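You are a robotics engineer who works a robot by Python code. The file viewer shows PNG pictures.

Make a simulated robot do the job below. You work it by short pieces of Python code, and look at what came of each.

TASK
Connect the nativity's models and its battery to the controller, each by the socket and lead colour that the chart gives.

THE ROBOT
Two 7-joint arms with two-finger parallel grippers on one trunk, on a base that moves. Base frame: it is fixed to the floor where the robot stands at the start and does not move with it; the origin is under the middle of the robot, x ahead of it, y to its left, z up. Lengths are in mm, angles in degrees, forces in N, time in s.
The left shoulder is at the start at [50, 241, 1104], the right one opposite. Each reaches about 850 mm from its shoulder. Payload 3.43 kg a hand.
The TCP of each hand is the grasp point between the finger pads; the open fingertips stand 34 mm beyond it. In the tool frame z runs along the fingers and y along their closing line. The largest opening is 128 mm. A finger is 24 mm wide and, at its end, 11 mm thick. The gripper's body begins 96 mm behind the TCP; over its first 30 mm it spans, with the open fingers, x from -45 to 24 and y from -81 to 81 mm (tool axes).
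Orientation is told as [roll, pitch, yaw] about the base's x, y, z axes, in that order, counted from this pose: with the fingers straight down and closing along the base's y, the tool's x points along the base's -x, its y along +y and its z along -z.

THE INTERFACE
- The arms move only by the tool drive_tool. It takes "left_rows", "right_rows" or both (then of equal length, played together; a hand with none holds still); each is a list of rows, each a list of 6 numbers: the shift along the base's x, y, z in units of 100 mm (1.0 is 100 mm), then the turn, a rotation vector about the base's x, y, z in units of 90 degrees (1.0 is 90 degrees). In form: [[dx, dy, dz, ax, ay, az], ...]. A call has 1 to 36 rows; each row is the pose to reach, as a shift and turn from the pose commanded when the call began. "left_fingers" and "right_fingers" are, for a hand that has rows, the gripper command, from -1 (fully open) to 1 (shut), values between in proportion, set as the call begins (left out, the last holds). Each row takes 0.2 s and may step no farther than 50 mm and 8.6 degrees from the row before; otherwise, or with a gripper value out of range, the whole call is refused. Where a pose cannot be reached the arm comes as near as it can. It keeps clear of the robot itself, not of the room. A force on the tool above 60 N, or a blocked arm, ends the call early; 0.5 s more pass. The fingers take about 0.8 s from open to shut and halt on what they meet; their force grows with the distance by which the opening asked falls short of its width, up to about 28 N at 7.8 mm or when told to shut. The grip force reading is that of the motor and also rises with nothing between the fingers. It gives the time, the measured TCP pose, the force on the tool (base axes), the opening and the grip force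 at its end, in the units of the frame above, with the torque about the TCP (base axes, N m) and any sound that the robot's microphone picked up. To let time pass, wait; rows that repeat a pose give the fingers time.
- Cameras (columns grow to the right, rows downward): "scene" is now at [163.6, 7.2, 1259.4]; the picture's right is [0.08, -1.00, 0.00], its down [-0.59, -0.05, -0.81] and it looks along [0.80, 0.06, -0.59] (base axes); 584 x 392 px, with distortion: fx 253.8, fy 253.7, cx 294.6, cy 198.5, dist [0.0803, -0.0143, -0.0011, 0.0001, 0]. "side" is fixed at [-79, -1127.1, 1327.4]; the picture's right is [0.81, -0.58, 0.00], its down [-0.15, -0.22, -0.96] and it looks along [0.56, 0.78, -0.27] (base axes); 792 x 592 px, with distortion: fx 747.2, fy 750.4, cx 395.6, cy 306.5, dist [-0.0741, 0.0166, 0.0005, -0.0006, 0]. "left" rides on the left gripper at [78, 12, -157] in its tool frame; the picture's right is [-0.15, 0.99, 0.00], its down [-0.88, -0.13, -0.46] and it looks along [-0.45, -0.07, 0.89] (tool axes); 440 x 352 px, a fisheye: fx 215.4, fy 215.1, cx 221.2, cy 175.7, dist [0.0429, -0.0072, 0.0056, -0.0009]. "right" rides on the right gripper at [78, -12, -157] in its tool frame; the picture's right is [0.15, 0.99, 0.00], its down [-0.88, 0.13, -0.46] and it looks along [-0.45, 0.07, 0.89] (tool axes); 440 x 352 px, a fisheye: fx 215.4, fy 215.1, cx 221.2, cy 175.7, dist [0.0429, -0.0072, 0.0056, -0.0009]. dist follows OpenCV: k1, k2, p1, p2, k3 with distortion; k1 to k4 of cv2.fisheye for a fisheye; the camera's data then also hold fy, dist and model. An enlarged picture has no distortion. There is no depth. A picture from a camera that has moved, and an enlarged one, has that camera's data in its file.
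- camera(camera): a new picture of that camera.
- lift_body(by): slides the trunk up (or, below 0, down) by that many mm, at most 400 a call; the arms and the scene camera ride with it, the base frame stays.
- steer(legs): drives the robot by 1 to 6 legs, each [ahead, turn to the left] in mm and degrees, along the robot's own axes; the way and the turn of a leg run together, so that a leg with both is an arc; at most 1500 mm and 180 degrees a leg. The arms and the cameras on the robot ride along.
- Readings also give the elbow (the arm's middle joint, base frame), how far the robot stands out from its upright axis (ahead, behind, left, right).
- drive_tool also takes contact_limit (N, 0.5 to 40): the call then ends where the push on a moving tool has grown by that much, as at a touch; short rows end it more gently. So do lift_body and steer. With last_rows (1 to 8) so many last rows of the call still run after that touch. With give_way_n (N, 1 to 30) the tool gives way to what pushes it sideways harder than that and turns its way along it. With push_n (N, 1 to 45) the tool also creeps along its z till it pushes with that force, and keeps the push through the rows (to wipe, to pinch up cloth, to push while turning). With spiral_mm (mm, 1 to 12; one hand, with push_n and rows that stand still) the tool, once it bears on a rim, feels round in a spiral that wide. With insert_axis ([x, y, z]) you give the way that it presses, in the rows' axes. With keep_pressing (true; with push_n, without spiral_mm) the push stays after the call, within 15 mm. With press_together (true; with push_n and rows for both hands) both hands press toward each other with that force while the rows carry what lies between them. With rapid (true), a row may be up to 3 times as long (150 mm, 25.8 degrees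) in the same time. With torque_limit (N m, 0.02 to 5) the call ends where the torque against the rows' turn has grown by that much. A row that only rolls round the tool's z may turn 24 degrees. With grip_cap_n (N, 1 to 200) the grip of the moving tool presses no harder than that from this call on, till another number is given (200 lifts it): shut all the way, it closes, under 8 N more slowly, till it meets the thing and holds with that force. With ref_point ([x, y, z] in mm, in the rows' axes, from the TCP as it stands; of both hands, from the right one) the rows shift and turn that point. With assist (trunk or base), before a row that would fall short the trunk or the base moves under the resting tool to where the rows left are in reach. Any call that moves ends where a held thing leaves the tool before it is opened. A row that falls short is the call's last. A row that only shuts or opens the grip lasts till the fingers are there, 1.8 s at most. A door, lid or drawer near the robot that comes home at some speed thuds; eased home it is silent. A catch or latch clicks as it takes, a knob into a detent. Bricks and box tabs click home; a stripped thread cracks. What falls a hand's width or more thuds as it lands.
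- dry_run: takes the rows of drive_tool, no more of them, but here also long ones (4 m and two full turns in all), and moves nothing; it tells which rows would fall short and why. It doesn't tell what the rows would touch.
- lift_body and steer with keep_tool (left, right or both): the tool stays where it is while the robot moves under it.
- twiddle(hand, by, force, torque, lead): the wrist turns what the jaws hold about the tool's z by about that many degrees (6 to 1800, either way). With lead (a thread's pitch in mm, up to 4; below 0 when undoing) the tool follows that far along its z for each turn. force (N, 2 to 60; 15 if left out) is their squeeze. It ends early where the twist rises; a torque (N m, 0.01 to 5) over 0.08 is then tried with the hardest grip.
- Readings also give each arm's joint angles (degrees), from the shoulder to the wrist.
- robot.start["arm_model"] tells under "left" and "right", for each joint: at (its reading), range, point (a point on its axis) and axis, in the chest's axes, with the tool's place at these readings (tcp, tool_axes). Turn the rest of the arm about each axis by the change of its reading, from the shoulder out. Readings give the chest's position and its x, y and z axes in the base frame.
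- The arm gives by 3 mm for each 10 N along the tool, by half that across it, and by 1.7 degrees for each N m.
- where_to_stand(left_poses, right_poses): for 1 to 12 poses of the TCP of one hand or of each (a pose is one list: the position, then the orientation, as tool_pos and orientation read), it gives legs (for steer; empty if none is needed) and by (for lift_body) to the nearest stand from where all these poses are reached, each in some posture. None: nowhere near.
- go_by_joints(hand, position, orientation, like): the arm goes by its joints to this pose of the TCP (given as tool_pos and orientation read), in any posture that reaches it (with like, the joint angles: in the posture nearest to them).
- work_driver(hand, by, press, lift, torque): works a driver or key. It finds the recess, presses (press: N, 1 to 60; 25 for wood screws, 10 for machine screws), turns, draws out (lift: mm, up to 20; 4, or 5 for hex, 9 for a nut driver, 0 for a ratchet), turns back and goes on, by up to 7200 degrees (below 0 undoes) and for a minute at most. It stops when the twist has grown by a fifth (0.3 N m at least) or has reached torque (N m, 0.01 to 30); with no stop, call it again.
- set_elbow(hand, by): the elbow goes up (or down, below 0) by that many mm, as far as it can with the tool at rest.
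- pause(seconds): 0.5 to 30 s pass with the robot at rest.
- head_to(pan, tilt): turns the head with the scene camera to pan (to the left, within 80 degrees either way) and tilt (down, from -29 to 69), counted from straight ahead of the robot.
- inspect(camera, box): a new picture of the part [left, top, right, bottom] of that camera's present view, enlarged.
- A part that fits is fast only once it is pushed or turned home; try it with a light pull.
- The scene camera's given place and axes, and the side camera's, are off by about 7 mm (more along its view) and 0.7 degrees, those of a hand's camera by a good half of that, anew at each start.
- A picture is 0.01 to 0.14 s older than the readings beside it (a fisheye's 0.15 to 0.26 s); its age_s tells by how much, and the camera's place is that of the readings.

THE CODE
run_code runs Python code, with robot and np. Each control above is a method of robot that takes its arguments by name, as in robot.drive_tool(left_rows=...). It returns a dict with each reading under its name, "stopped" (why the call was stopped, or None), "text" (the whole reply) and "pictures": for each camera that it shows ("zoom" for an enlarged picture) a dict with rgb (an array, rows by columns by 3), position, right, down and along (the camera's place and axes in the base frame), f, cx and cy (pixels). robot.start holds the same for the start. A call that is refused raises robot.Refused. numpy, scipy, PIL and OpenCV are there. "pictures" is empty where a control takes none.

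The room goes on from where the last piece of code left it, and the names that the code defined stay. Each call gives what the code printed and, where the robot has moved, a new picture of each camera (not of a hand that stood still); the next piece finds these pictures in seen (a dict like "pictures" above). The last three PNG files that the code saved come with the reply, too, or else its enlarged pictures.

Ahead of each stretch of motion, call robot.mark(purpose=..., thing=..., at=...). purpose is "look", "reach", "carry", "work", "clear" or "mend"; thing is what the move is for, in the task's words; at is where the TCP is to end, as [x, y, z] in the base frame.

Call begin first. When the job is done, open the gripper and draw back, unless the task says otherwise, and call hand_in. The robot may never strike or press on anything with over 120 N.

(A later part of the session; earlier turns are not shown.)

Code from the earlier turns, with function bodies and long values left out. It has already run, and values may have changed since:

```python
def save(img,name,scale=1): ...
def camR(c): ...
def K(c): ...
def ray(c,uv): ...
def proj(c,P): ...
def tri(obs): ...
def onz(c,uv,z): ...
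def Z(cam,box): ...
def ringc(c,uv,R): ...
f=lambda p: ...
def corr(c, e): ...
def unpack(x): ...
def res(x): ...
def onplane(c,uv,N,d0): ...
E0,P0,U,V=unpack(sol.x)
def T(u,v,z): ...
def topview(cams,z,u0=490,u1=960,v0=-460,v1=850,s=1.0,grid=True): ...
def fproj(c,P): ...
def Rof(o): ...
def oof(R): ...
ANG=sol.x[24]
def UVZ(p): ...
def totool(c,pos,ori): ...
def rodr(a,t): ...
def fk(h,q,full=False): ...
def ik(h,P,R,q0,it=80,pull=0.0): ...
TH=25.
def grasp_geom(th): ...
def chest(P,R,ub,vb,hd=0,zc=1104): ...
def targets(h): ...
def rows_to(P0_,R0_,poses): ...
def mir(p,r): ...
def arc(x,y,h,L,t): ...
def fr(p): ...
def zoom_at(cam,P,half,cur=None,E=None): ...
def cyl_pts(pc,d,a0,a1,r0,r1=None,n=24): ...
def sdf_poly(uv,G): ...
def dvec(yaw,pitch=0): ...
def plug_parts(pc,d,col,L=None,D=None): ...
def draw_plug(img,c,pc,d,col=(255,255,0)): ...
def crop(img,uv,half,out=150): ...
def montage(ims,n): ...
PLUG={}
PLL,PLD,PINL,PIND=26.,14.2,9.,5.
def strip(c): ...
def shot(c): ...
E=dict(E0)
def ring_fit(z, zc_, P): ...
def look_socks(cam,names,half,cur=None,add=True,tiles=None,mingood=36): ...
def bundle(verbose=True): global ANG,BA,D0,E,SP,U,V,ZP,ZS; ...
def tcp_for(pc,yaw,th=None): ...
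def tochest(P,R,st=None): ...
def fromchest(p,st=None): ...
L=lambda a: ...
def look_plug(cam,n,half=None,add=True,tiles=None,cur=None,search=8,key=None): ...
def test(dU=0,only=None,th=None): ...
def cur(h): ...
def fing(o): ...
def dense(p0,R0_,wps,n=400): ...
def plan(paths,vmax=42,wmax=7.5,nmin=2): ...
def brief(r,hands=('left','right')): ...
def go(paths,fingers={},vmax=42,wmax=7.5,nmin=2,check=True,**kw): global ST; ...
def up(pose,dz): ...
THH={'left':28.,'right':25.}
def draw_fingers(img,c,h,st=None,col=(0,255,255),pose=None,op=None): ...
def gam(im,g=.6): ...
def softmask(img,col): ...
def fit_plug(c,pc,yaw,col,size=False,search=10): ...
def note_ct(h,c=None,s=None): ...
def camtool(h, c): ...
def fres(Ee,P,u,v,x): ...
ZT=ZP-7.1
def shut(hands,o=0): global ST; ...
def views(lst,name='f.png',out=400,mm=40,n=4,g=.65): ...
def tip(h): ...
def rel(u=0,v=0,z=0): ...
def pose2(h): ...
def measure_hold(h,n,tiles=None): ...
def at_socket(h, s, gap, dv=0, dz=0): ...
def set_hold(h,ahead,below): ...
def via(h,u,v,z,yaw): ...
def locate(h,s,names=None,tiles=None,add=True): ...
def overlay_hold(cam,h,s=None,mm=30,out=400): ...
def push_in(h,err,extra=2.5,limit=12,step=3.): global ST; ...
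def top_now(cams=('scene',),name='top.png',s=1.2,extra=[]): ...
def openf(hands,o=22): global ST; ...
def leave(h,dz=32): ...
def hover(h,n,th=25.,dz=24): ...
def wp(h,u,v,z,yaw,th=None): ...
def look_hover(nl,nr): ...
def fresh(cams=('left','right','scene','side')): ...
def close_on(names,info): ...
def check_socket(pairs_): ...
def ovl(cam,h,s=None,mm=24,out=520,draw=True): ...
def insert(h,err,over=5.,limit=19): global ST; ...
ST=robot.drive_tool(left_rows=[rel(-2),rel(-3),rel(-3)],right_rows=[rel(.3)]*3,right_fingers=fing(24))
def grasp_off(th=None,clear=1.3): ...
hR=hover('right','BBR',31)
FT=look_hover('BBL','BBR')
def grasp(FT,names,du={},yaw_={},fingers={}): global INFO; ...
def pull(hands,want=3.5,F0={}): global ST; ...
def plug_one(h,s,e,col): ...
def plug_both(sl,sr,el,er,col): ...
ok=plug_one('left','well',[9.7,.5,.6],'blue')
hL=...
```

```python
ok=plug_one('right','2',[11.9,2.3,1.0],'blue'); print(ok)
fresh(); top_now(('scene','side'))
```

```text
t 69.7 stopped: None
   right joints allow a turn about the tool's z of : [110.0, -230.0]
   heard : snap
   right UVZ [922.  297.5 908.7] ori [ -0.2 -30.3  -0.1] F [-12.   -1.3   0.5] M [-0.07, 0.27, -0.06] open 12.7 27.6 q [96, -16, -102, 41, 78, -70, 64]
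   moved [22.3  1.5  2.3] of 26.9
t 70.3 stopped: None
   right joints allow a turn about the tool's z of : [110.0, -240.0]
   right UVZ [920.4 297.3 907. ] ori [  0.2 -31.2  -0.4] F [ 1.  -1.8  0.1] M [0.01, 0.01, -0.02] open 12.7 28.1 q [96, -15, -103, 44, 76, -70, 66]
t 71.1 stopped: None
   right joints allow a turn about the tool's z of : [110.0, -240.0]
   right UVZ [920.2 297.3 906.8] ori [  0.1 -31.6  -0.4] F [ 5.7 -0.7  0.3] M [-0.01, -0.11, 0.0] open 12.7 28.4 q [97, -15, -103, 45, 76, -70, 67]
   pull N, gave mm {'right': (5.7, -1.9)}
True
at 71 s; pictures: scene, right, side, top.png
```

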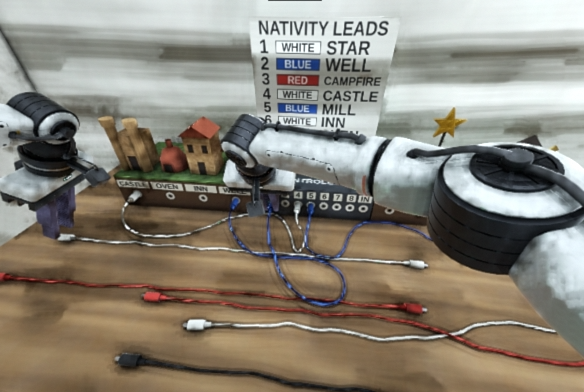

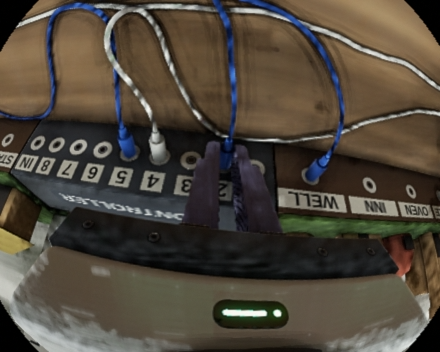

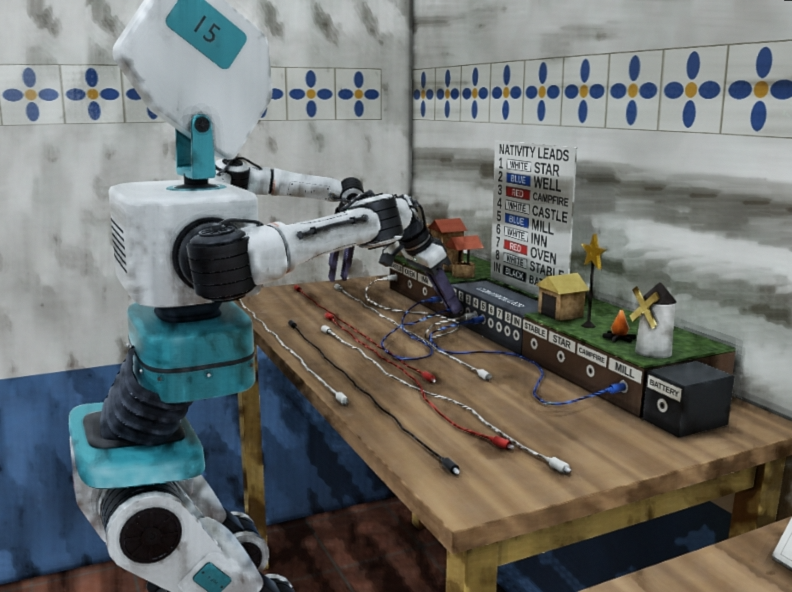

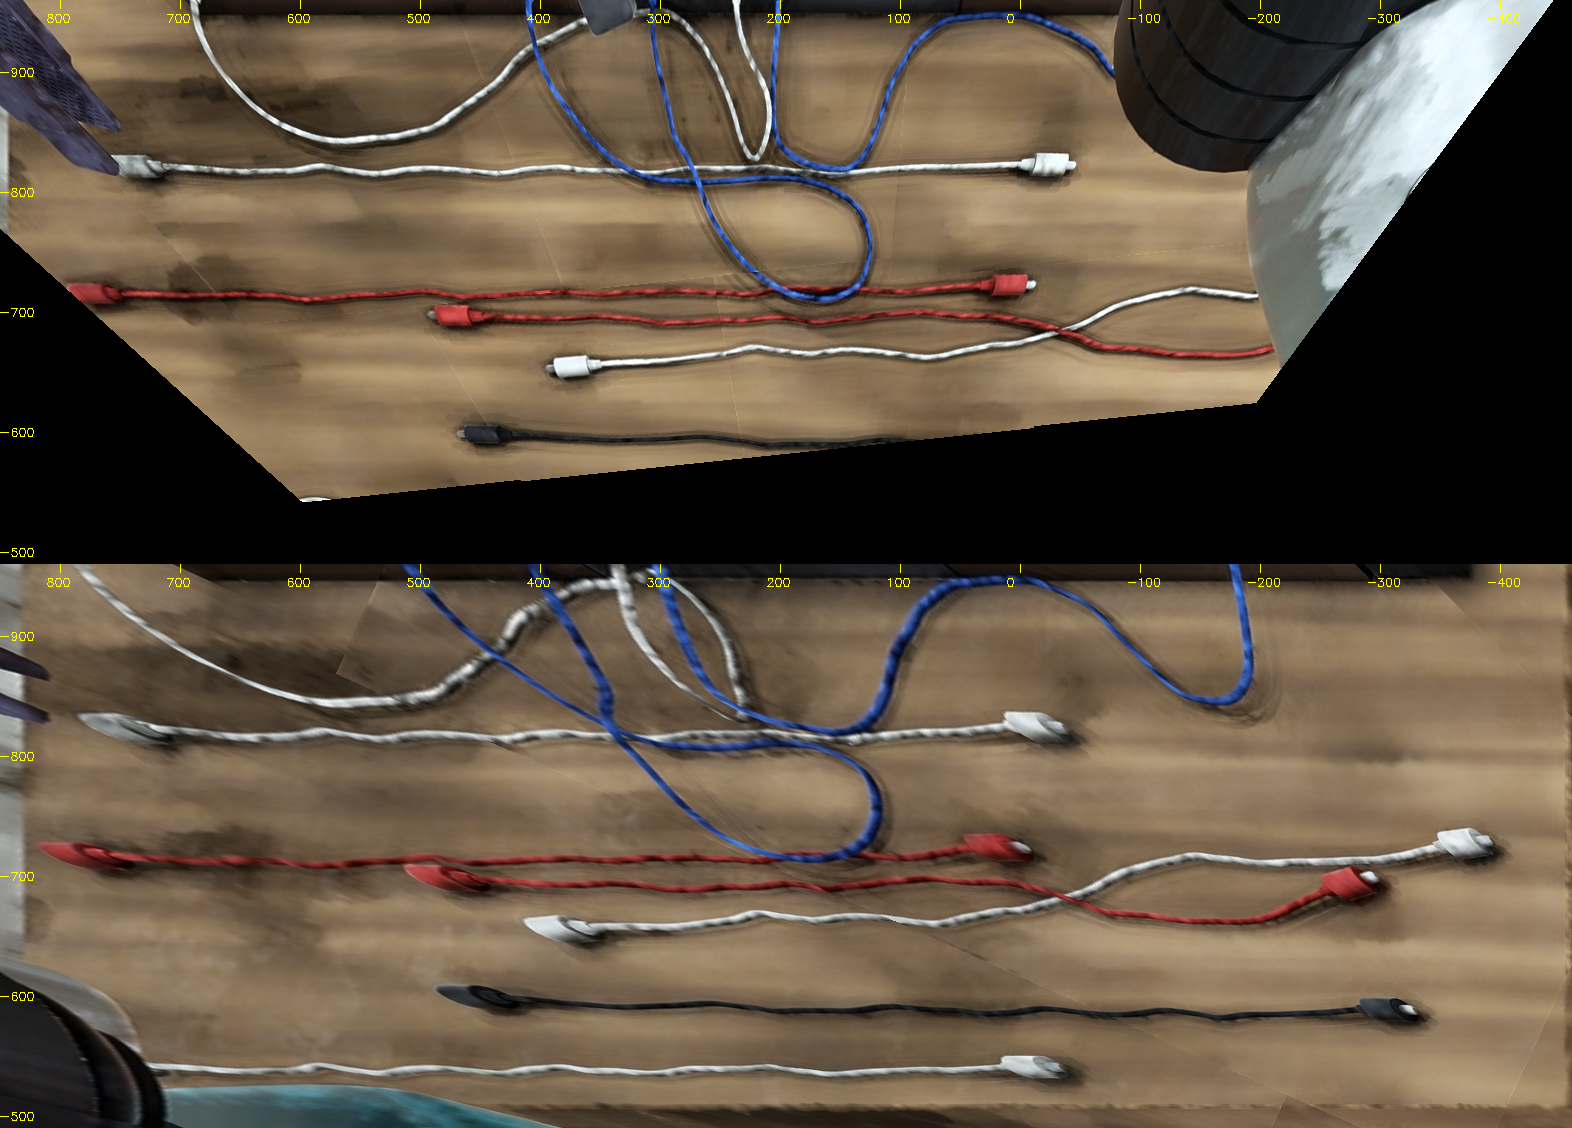

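```python
def pull(hands,F0={}):
    global ST
    p0={h:cur(h)[0] for h in hands}; todo=list(hands)
    for it in range(3):
        rows={}
        for h in todo:
            F=np.array(ST[h+'_ft_force'])@U
            if it==0: F=min(F,F0.get(h,F)); b=max(0,-F)/2.0+2.4
            else: b=(3.6-F)/2.8
            rows[h+'_rows']=[rel(-b*.6),rel(-b),rel(-b)]
        ST=robot.drive_tool(**rows); brief(ST,todo)
        todo=[h for h in todo if np.array(ST[h+'_ft_force'])@U<1.8 and (cur(h)[0]-p0[h])@U>-2.8]
        if not todo: break
    res={h:(round(float(np.array(ST[h+'_ft_force'])@U),1),round(float((cur(h)[0]-p0[h])@U),1)) for h in hands}; print('   pull N, gave mm',res)
    return all(f>1.2 and g>-2.8 for f,g in res.values())
robot.mark(purpose='clear',thing='blue plug in socket 2',at=L(leave('right')[0])); openf(['right'],24)
hR=hover('right','WBR',25)
robot.mark(purpose='reach',thing='both plugs of the white lead for INN and socket 6',at=L(hR[0]))
go({'right':[leave('right',36),wp('right',850,130,962,-45,27),up(hR,20),hR]})
fresh(); FT=look_hover('WBL','WBR')
```

```text
t 72.6 stopped: None
   left_mean force : [0.09, 0.04, -0.03]
   right_mean force : [0.49, -0.27, 0.08]
   right joints allow a turn about the tool's z of : [110.0, -240.0]
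   right UVZ [920.8 298.2 907.8] ori [  0.1 -31.6  -0.4] F [-0.1 -0.1  0.4] M [0.05, -0.01, 0.03] open 23.4 0.1 q [97, -15, -103, 45, 76, -70, 67]
t 76.1 stopped: None
   right joints allow a turn about the tool's z of : [20.0, -310.0]
   right UVZ [817.9  -7.1 900.3] ori [ -0.1 -24.7 -89.5] F [1.1 0.1 0. ] M [-0.01, -0.0, 0.01] open 23.4 0.0 q [102, 21, -106, 78, 89, -101, 146]
    right miss [-1.  -1.1 -0.1] 0.4
left WBL [818.  732.2 846.3] d [-1.2 -1.   0. ] yaw 89.9 err 0.16
right WBR [819.5 -22.3 846.3] d [0.5 0.4 0. ] yaw -91.3 err 0.24
at 76 s; pictures: scene, right, side, m.png
```

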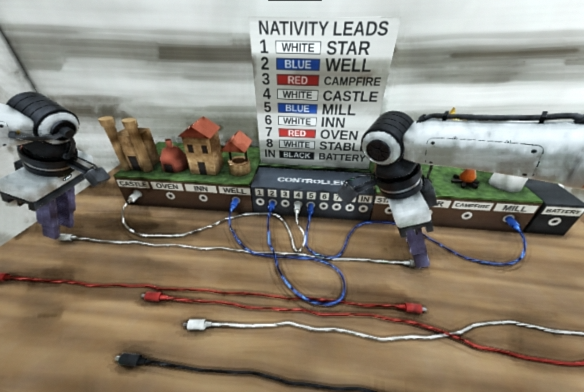

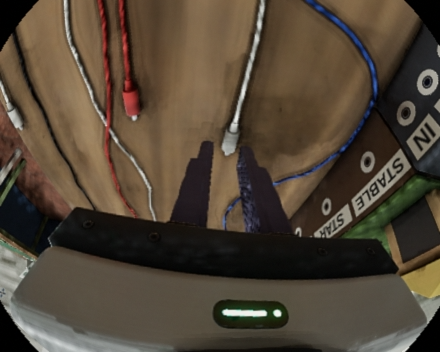

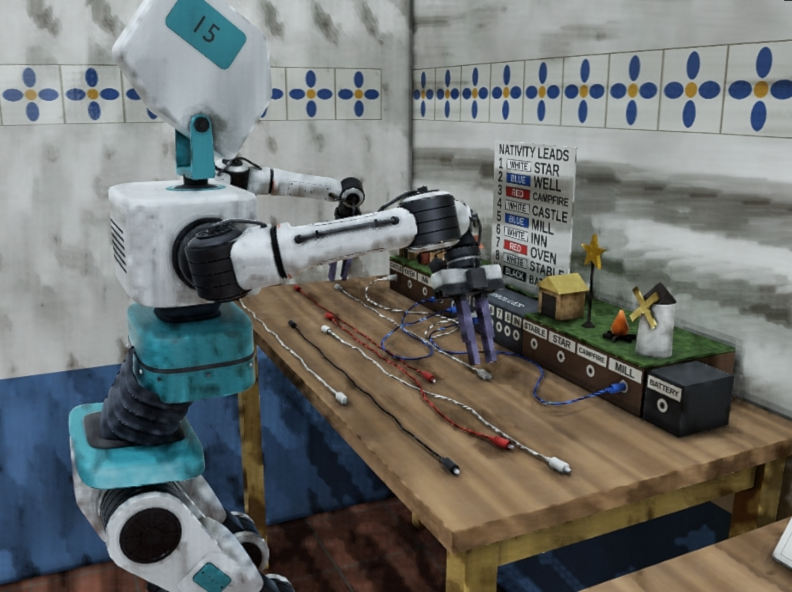

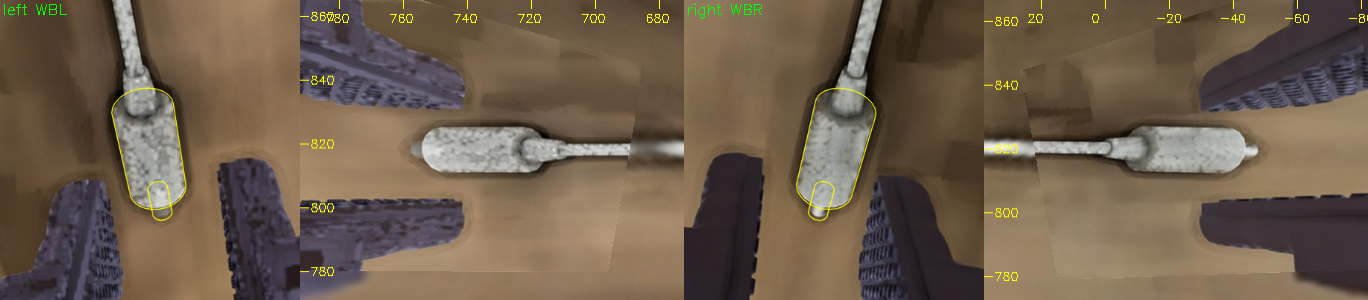

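```python
if grasp(FT,{'left':'WBL','right':'WBR'},yaw_={'right':ANG-90}):
    pL=at_socket('left','inn',19); pR=at_socket('right','6',19)
    robot.mark(purpose='carry',thing='white lead to INN and socket 6',at=L(pL[0]))
    go({'left':[via('left',825,695,918,82),via('left',850,570,958,45),via('left',875,490,940,10),pL],'right':[via('right',825,15,918,-82),via('right',850,105,955,-45),via('right',878,160,938,-10),pR]},vmax=38)
    ERR=check_socket([('left','inn'),('right','6')])
```

```text
t 77.8 stopped: None
   left joints allow a turn about the tool's z of : [90.0, -250.0]
   right joints allow a turn about the tool's z of : [20.0, -310.0]
   left UVZ [819.1 714.5 874.9] ori [ -0.1 -24.9  89.9] F [-0.2  0.4  0.2] M [0.02, 0.02, -0.02] open 23.8 0.0 q [104, 50, -118, 68, -99, 84, -74]
   right UVZ [820.7  -3.6 876.4] ori [  0.1 -24.7 -90.1] F [-0.1  0.6  0. ] M [-0.05, 0.01, -0.01] open 23.4 0.0 q [99, 20, -107, 77, 88, -99, 146]
    left miss [ 0.8 -0.8 -2.1] 0.1
    right miss [-1.2  1.7  0.2] 0.3
t 78.6 stopped: None
   left_mean force : [-0.09, 0.04, -0.14]
   right_mean force : [0.05, -0.09, -0.26]
   left joints allow a turn about the tool's z of : [90.0, -250.0]
   right joints allow a turn about the tool's z of : [20.0, -310.0]
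   left UVZ [819.1 714.6 874.8] ori [ -0.1 -24.8  89.9] F [ 0.1 -0.3  0.7] M [-0.0, 0.01, 0.01] open 12.7 27.7 q [104, 50, -118, 68, -99, 84, -74]
   right UVZ [820.7  -3.5 876.3] ori [  0.1 -24.7 -90.1] F [ 0.1  0.4 -0.1] M [0.03, 0.03, 0.0] open 12.3 28.2 q [99, 20, -107, 77, 88, -99, 146]
left below 29.2 plan 30.1
right below 30.3 plan 30.1
t 82.1 stopped: None
   left joints allow a turn about the tool's z of : [30.0, -310.0]
   right joints allow a turn about the tool's z of : [110.0, -240.0]
   left UVZ [902.4 476.4 909. ] ori [  0.2 -25.4   0.1] F [ 0.  -0.1  0.1] M [0.01, 0.02, -0.04] open 12.7 28.4 q [105, 44, -109, 84, -95, 63, -139]
   right UVZ [904.1 168.2 908.7] ori [  0.4 -25.1  -0.3] F [-0.1  0.9 -0.3] M [-0.01, -0.01, 0.01] open 12.3 28.4 q [99, 11, -101, 73, 78, -73, 67]
    left miss [-0.6  0.3  0.9] 0.5
    right miss [ 1.  -0.7 -0.6] 0.4
left inn rings ['oven', '1'] shift [ 0.3  1.8 -1. ] sd [0.2 0.2 0.2] rot [0.01, 0.01] rms 0.32
   socket - pin tip: camera [10.   0.6 -1.3]  by reading [10.4 -0.6 -1.1]  plug yaw,pitch 0.2 0.4
right 6 rings ['1', '3', '8', 'IN', 'stable'] shift [0.4 0.3 2.3] sd [0.1 0.1 0.1] rot [0.1, -0.02] rms 0.34
   socket - pin tip: camera [9.7 1.1 0.9]  by reading [8.9 0.5 0.5]  plug yaw,pitch -0.1 0.1
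at 82 s; pictures: scene, right, left, side, m.png
```

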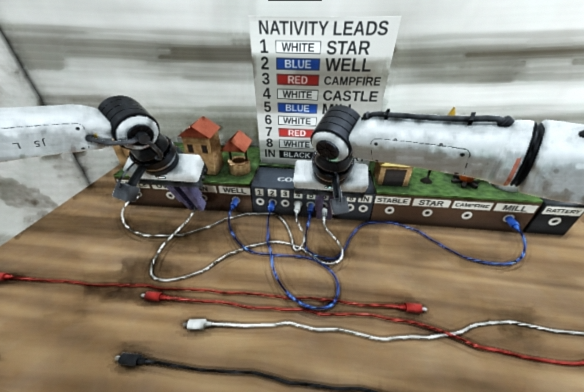

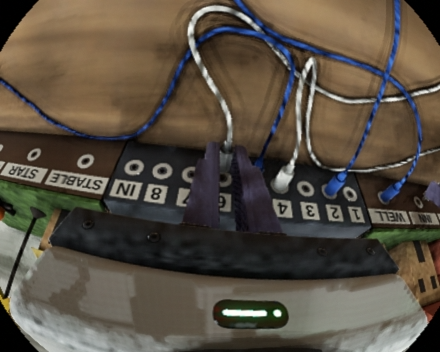

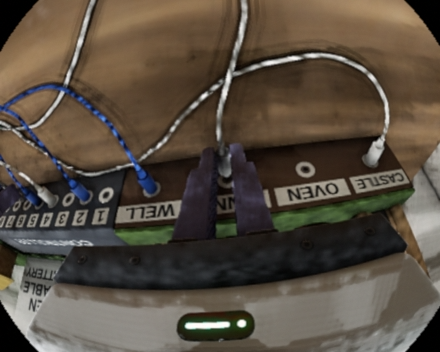

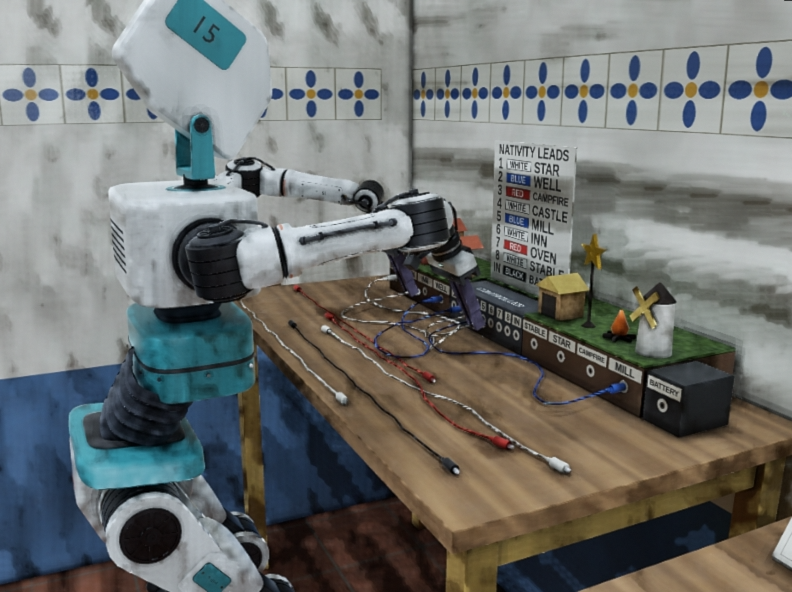

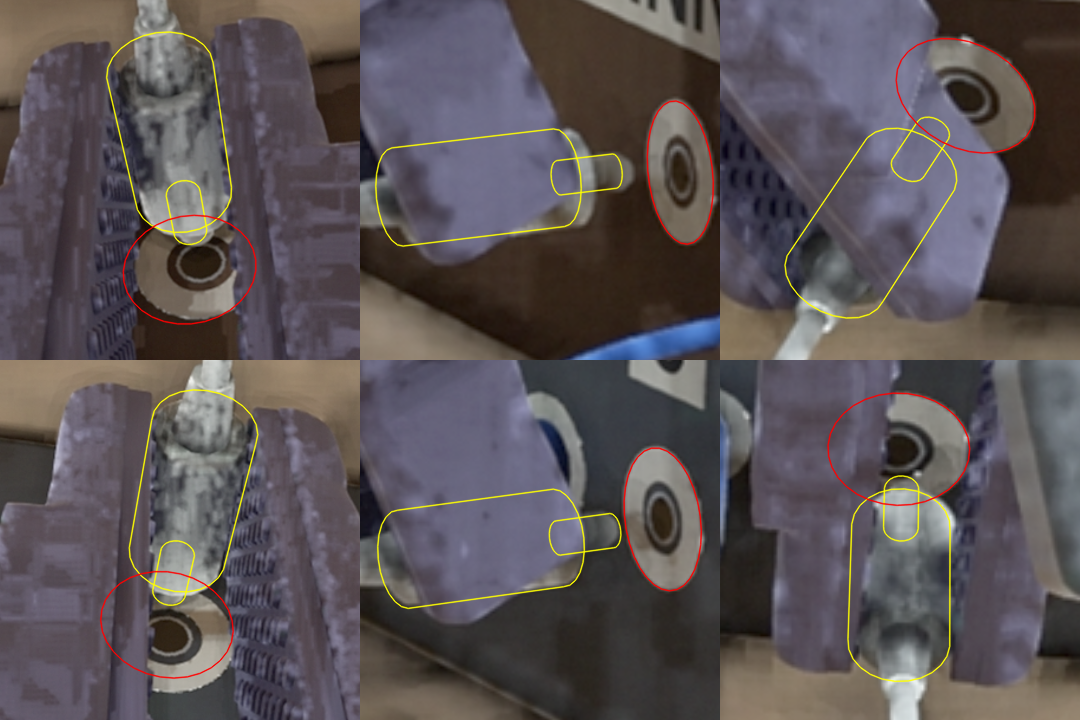

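```python
ok=plug_both('inn','6',[9.0,.3,-1.2],[9.7,1.1,.4],'white'); print(ok)
fresh(); top_now(('scene',),s=1.2)
c=[corr(zoom_at('scene',PLUG['RAR']['P'],50,seen,E),E['scene'])]
save(topview(c,ZT+3,660,770,-60,90,s=6,grid=10),'m.png')
```

```text
t 83.9 stopped: None
   left joints allow a turn about the tool's z of : [20.0, -310.0]
   heard : snap
   left UVZ [921.6 476.7 908.9] ori [  0.3 -24.4   0.3] F [-15.6   0.9   3.4] M [0.04, 0.31, 0.02] open 12.7 27.9 q [103, 41, -108, 77, -93, 63, -143]
   moved [19.2  0.3 -0.1] of 24.0
t 85.8 stopped: None
   right joints allow a turn about the tool's z of : [110.0, -230.0]
   heard : snap
   right UVZ [921.4 169.4 910.8] ori [ -0.1 -24.5  -0.1] F [-8.4 -0.6 -0.4] M [-0.01, 0.31, -0.05] open 12.3 28.4 q [98, 8, -100, 65, 80, -73, 62]
   moved [20.1  1.  -0.2] of 24.7
t 86.6 stopped: None
   left joints allow a turn about the tool's z of : [30.0, -310.0]
   right joints allow a turn about the tool's z of : [110.0, -230.0]
   left UVZ [919.9 475.8 907.9] ori [  0.2 -26.    0.2] F [ 7.3  0.5 -1.3] M [-0.0, -0.21, 0.01] open 12.7 28.1 q [104, 42, -108, 80, -95, 62, -141]
   right UVZ [921.4 169.2 910.3] ori [  0.2 -25.3   0. ] F [-0.7  2.1  0.4] M [0.06, -0.03, 0.09] open 12.3 28.1 q [98, 9, -100, 67, 78, -73, 63]
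t 87.4 stopped: None
   right joints allow a turn about the tool's z of : [110.0, -230.0]
   right UVZ [920.9 169.  908.6] ori [  0.1 -25.5  -0.1] F [ 6.1  3.1 -2.6] M [0.09, -0.13, 0.11] open 12.3 27.9 q [98, 9, -100, 68, 78, -72, 64]
   pull N, gave mm {'left': (6.2, -1.9), 'right': (6.1, -0.4)}
True
at 87 s; pictures: scene, right, left, side, top.png, m.png
```

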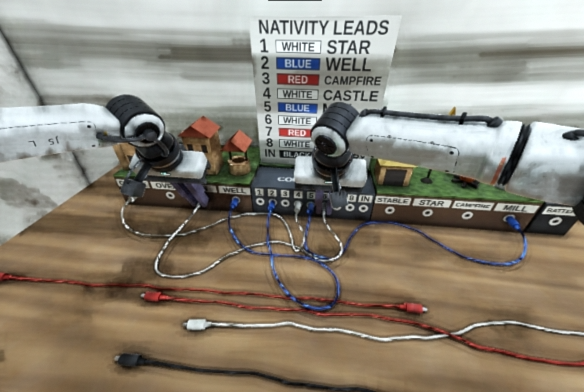

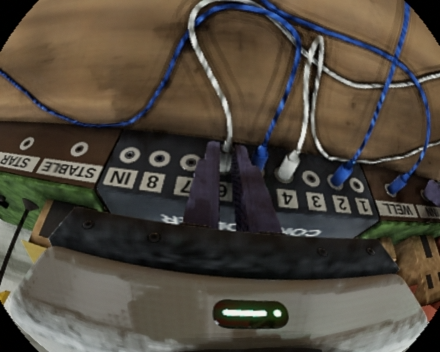

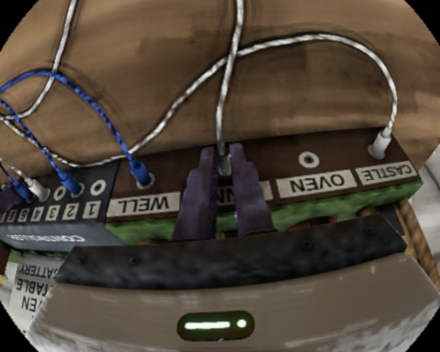

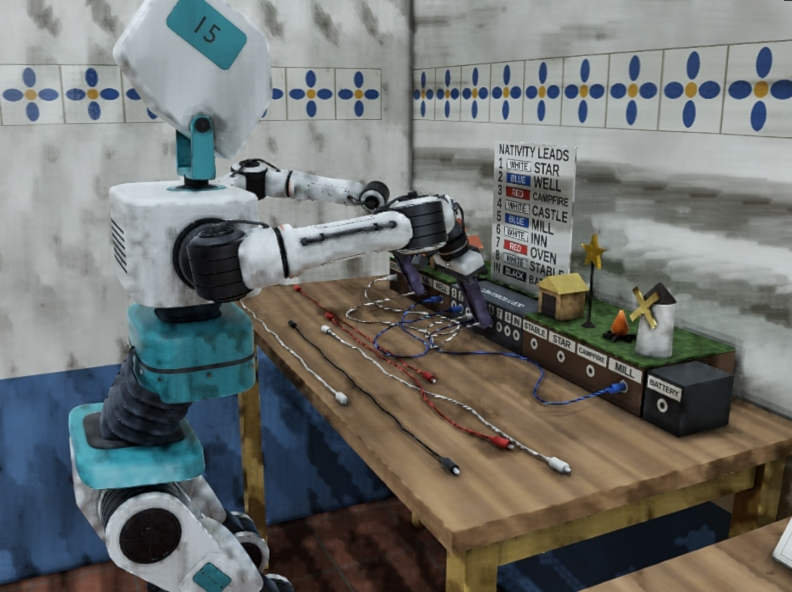

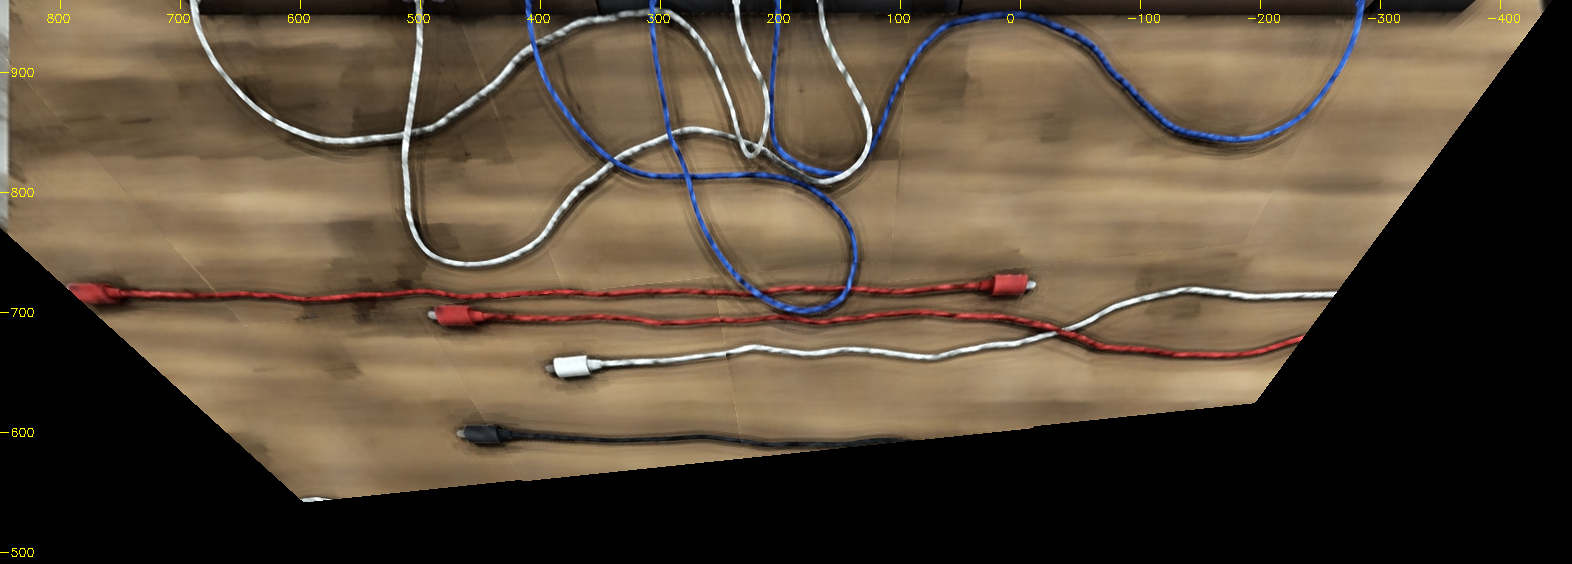

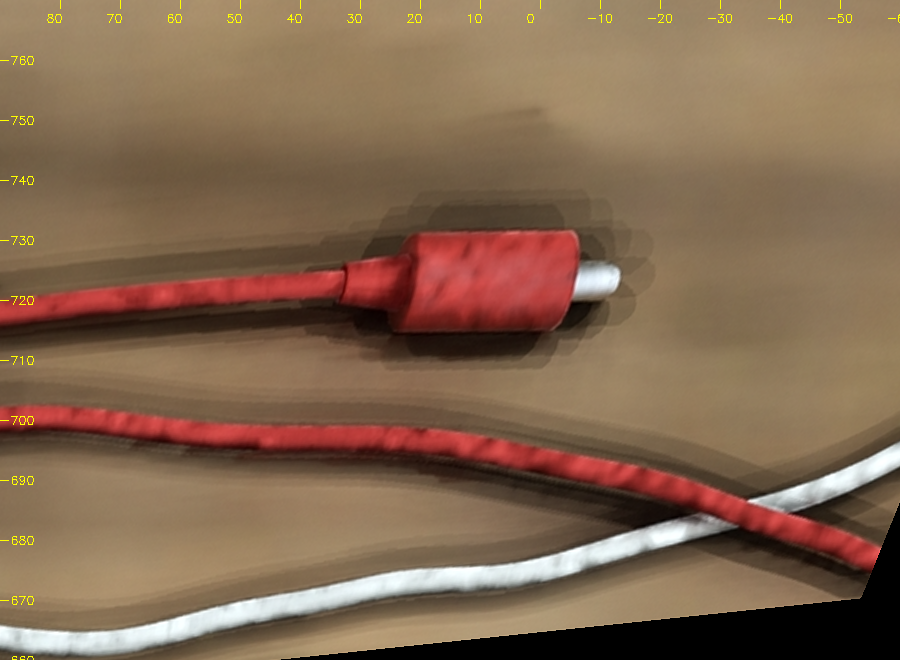

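```python
def release(o,what):
    global ST
    robot.mark(purpose='clear',thing=what,at=L(leave(list(o)[0])[0]))
    ST=robot.drive_tool(**{h+'_rows':[rel(1.5)] for h in o},**{h+'_fingers':fing(v) for h,v in o.items()}); brief(ST,list(o))
release({'left':24,'right':20},'white lead in INN and socket 6')
PLUG['RAR']['P']=T(719.5,11.5,ZP); PLUG['RAR']['yaw']=ANG-89
hL=hover('left','RAL',25); hR=hover('right','RAR',25)
robot.mark(purpose='reach',thing='both plugs of the red lead for OVEN and socket 7',at=L(hL[0]))
go({'left':[leave('left',36),wp('left',815,630,958,45),hL],'right':[leave('right',36),wp('right',815,85,960,-45),hR]})
fresh(); FT=look_hover('RAL','RAR')
```

```text
t 88.3 stopped: None
   left joints allow a turn about the tool's z of : [30.0, -310.0]
   right joints allow a turn about the tool's z of : [110.0, -230.0]
   left UVZ [917.3 475.7 907.1] ori [  0.1 -25.1   0.4] F [ 0.5  0.8 -0.5] M [0.03, -0.0, -0.01] open 23.8 0.0 q [104, 42, -108, 79, -94, 62, -142]
   right UVZ [920.7 168.4 910.2] ori [  0.3 -25.1   0. ] F [-0.6 -0.9 -0.4] M [0.01, -0.02, -0.01] open 20.3 0.1 q [98, 9, -100, 67, 79, -73, 63]
t 91.9 stopped: None
   left joints allow a turn about the tool's z of : [100.0, -240.0]
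   right joints allow a turn about the tool's z of : [20.0, -330.0]
   left UVZ [712.5 748.4 902. ] ori [  0.2 -24.8  89.5] F [-0.1 -0.8  0.1] M [0.01, 0.0, 0.0] open 23.8 0.0 q [114, 72, -118, 93, -107, 92, -73]
   right UVZ [720.   28.5 899.9] ori [ -0.3 -25.1 -89.1] F [ 0.8  0.1 -0.6] M [-0.0, -0.05, -0.02] open 20.3 0.0 q [107, 22, -109, 100, 97, -100, 165]
    left miss [ 0.3 -0.   1.6] 0.6
    right miss [ 0.8  0.3 -0.5] 0.4
left RAL [713.4 764.4 846.3] d [ 1.2 -0.8  0. ] yaw 91.5 err 0.21
right RAR [720.7  11.2 846.3] d [ 1.2 -0.3  0. ] yaw -89.7 err 0.22
at 92 s; pictures: scene, right, left, side, m.png
```

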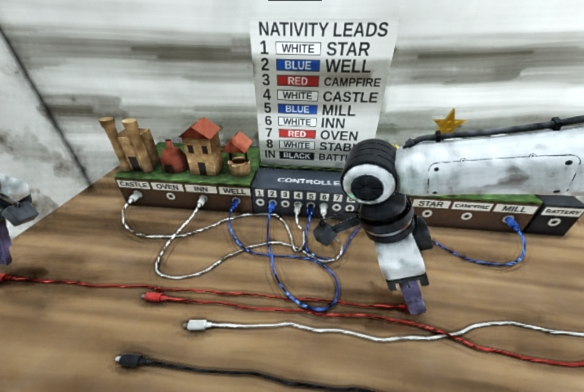

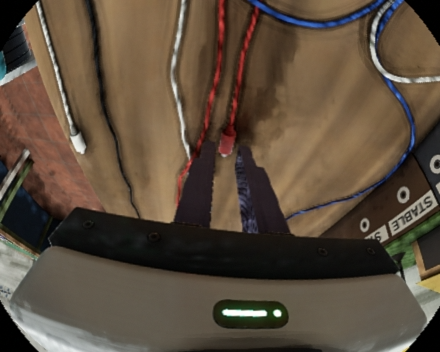

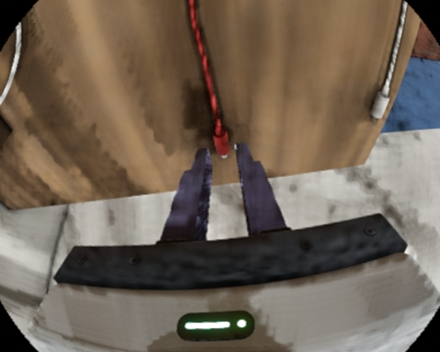

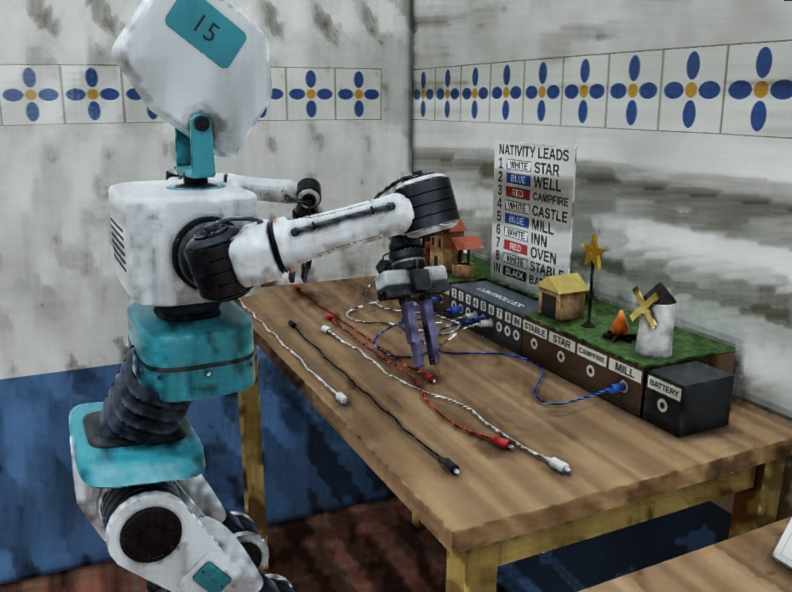

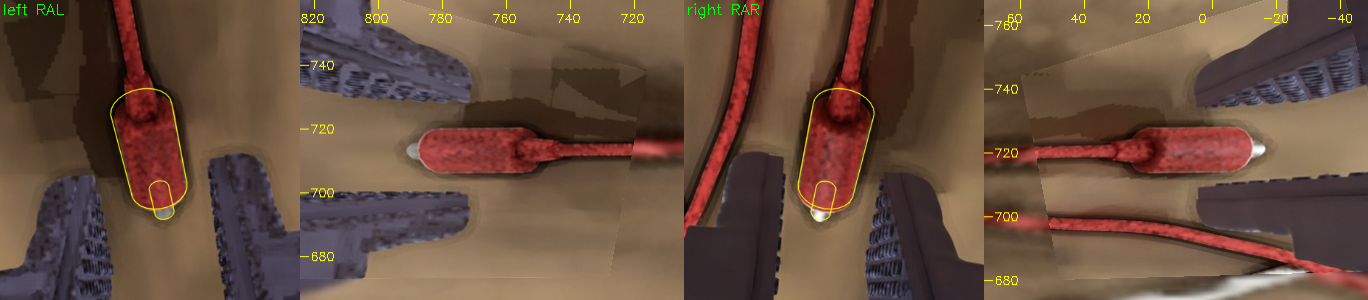

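```python
if grasp(FT,{'left':'RAL','right':'RAR'},du={'right':2.8},yaw_={'left':ANG+90.5}):
    pL=at_socket('left','oven',19); pR=at_socket('right','7',19)
    robot.mark(purpose='carry',thing='red lead to OVEN and socket 7',at=L(pL[0]))
    go({'left':[via('left',722,725,922,82),via('left',790,630,972,45),via('left',865,570,945,10),pL],'right':[via('right',728,45,920,-80),via('right',795,95,960,-40),via('right',868,128,938,-10),pR]},vmax=38)
    ERR=check_socket([('left','oven'),('right','7')])
```

```text
t 93.3 stopped: None
   left joints allow a turn about the tool's z of : [100.0, -240.0]
   right joints allow a turn about the tool's z of : [20.0, -330.0]
   left UVZ [713.2 747.6 877. ] ori [  0.1 -25.4  90.4] F [-1.1  0.6 -0.2] M [-0.03, 0.0, -0.01] open 23.8 0.0 q [111, 72, -119, 93, -108, 89, -70]
   right UVZ [723.3  28.4 875.4] ori [ -0.2 -25.1 -89.6] F [ 0.9 -0.6  1.2] M [-0.01, -0.04, 0.02] open 20.3 0.0 q [104, 22, -110, 99, 95, -98, 166]
    left miss [ 0.7  0.4 -0.3] 0.4
    right miss [-0.1  0.5 -0.5] 0.2
t 94.1 stopped: None
   left_mean force : [0.11, -0.13, 0.1]
   right_mean force : [0.37, -0.28, 0.43]
   left joints allow a turn about the tool's z of : [100.0, -240.0]
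   right joints allow a turn about the tool's z of : [20.0, -330.0]
   left UVZ [713.1 747.7 876.9] ori [  0.1 -25.4  90.4] F [-0.4  0.2 -0.5] M [0.03, -0.02, 0.02] open 12.5 27.7 q [111, 72, -119, 93, -108, 89, -70]
   right UVZ [723.3  28.3 875.5] ori [ -0.1 -25.1 -89.7] F [-0.3  0.6  0.2] M [-0.03, 0.02, 0.03] open 12.9 27.7 q [104, 22, -110, 99, 95, -98, 166]
left below 30.3 plan 30.1
right below 29.6 plan 30.1
t 97.6 stopped: None
   left joints allow a turn about the tool's z of : [10.0, -320.0]
   right joints allow a turn about the tool's z of : [110.0, -230.0]
   left UVZ [905.  563.6 908.5] ori [ -0.2 -25.    0. ] F [-0.3  0.6  0.7] M [0.03, -0.05, 0.03] open 12.5 28.2 q [104, 52, -109, 78, -90, 62, -154]
   right UVZ [903.7 138.  909.5] ori [  0.1 -25.   -0.2] F [ 0.4 -0.5  0.4] M [0.0, 0.0, 0.01] open 12.9 28.2 q [101, 16, -103, 77, 80, -72, 67]
    left miss [ 1.9  2.5 -0.8] 0.2
    right miss [0.7 1.2 1. ] 0.2
left oven rings [] shift [0. 0. 0.] sd [2. 2. 2.] rot [0.0, 0.0] rms 0.0
   socket - pin tip: camera [ 9.3 -2.6  1. ]  by reading [ 8.1 -2.4  0.8]  plug yaw,pitch 0.0 -0.1
right 7 rings ['1', '3', 'IN', 'stable'] shift [0.9 0.2 1. ] sd [0.2 0.1 0.1] rot [0.06, -0.08] rms 0.26
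   socket - pin tip: camera [12.   0.1  0.2]  by reading [ 9.3 -1.2 -1. ]  plug yaw,pitch -0.2 -0.0
at 98 s; pictures: scene, right, left, side, m.png
```

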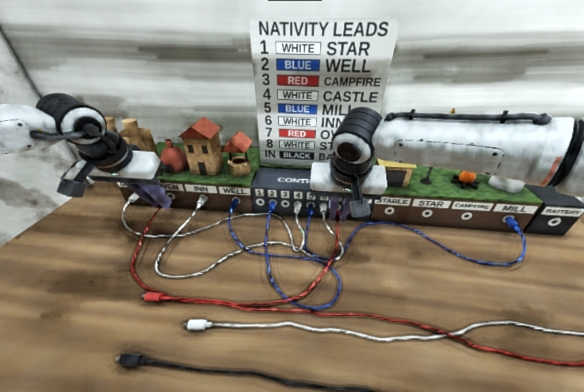

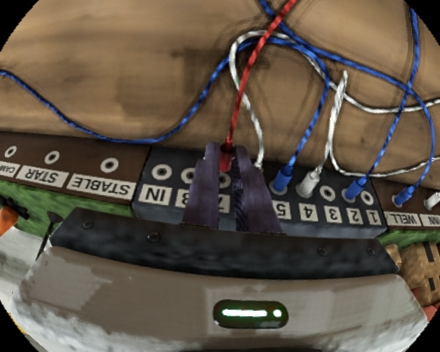

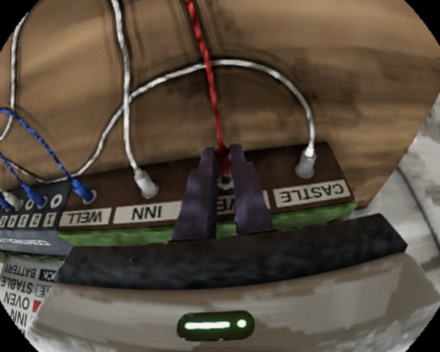

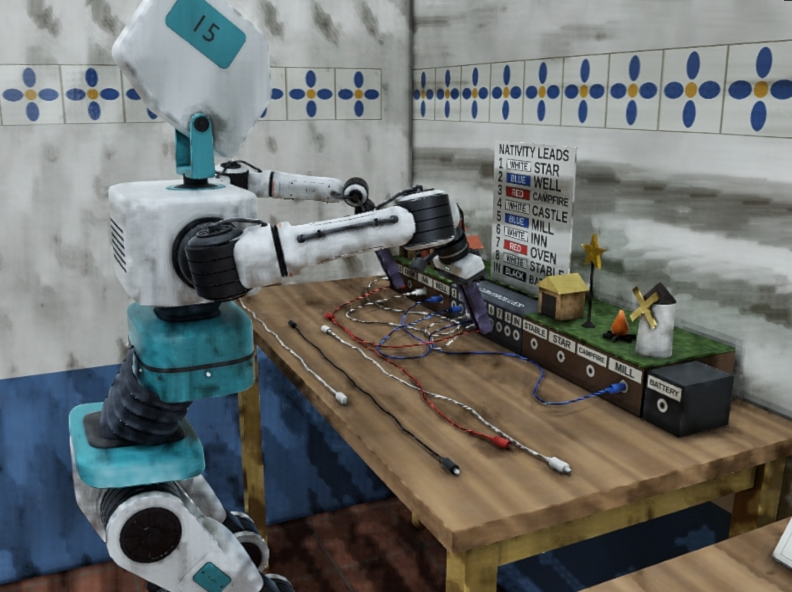

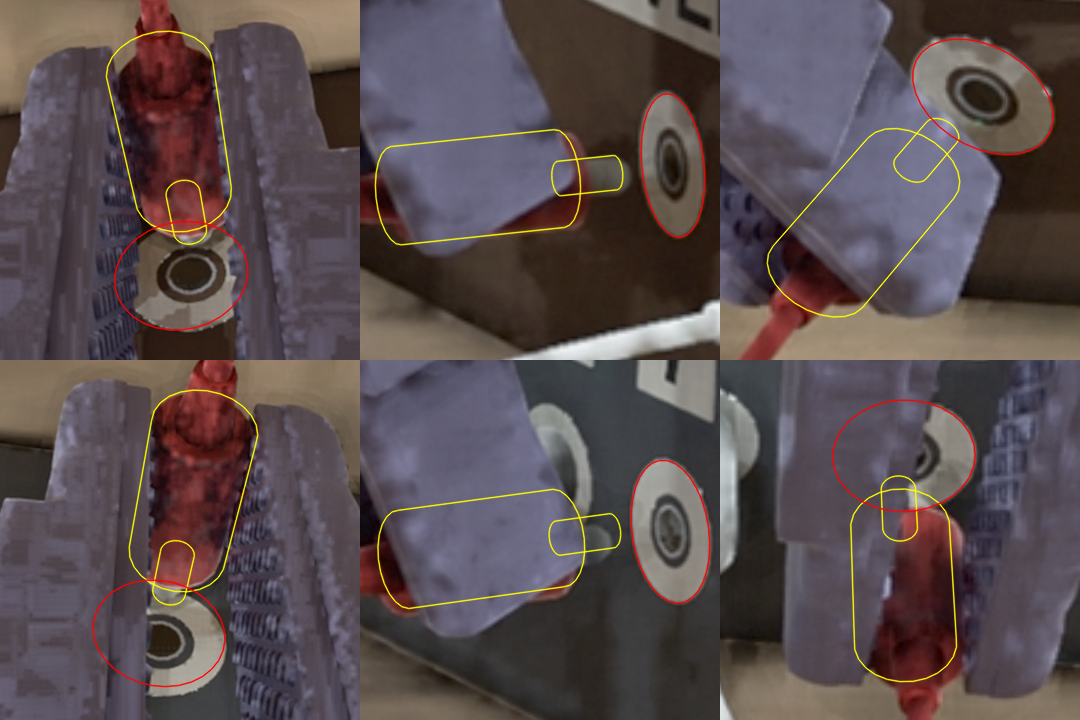

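```python
ok=plug_both('oven','7',[8.5,-1.3,.7],[11.8,.2,-.1],'red'); print(ok)
fresh(); top_now(('scene',),s=1.2)
c=[corr(zoom_at('scene',PLUG['RBL']['P'],50,seen,E),E['scene'])]
save(topview(c,ZT+3,640,770,380,560,s=5,grid=10),'m.png')
```

```text
t 99.3 stopped: None
   left joints allow a turn about the tool's z of : [10.0, -330.0]
   heard : snap
   left UVZ [922.7 561.6 910. ] ori [  0.1 -23.9   0.2] F [-12.9   1.    1.1] M [0.02, 0.41, 0.0] open 12.5 28.3 q [104, 47, -109, 71, -87, 62, -157]
   moved [17.7 -2.   1.5] of 23.5
t 101.0 stopped: None
   right joints allow a turn about the tool's z of : [110.0, -230.0]
   heard : snap
   right UVZ [924.  136.4 909.7] ori [ -0.1 -24.2   0.4] F [-11.2  -0.7  -0.3] M [-0.0, 0.25, -0.01] open 12.9 28.4 q [99, 13, -102, 69, 81, -71, 60]
   moved [22.1  0.8 -0.4] of 26.8
t 101.9 stopped: None
   left joints allow a turn about the tool's z of : [10.0, -330.0]
   right joints allow a turn about the tool's z of : [110.0, -230.0]
   left UVZ [921.3 562.8 908.9] ori [  0.1 -25.2   0.2] F [ 4.1  2.2 -1.5] M [0.04, -0.11, 0.05] open 12.5 28.2 q [104, 48, -110, 74, -89, 61, -156]
   right UVZ [923.4 137.6 908.7] ori [  0.1 -25.1   0.3] F [0.9 1.8 2.1] M [0.05, -0.11, 0.09] open 12.9 28.2 q [99, 14, -102, 71, 80, -71, 62]
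t 102.6 stopped: None
   right joints allow a turn about the tool's z of : [110.0, -230.0]
   right UVZ [923.3 137.5 908.6] ori [  0.2 -25.3   0.4] F [ 6.5  2.3 -0.1] M [0.05, -0.23, 0.15] open 12.9 28.6 q [101, 14, -104, 72, 81, -70, 62]
   pull N, gave mm {'left': (3.2, -1.4), 'right': (6.5, -0.7)}
True
at 103 s; pictures: scene, right, left, side, top.png, m.png
```

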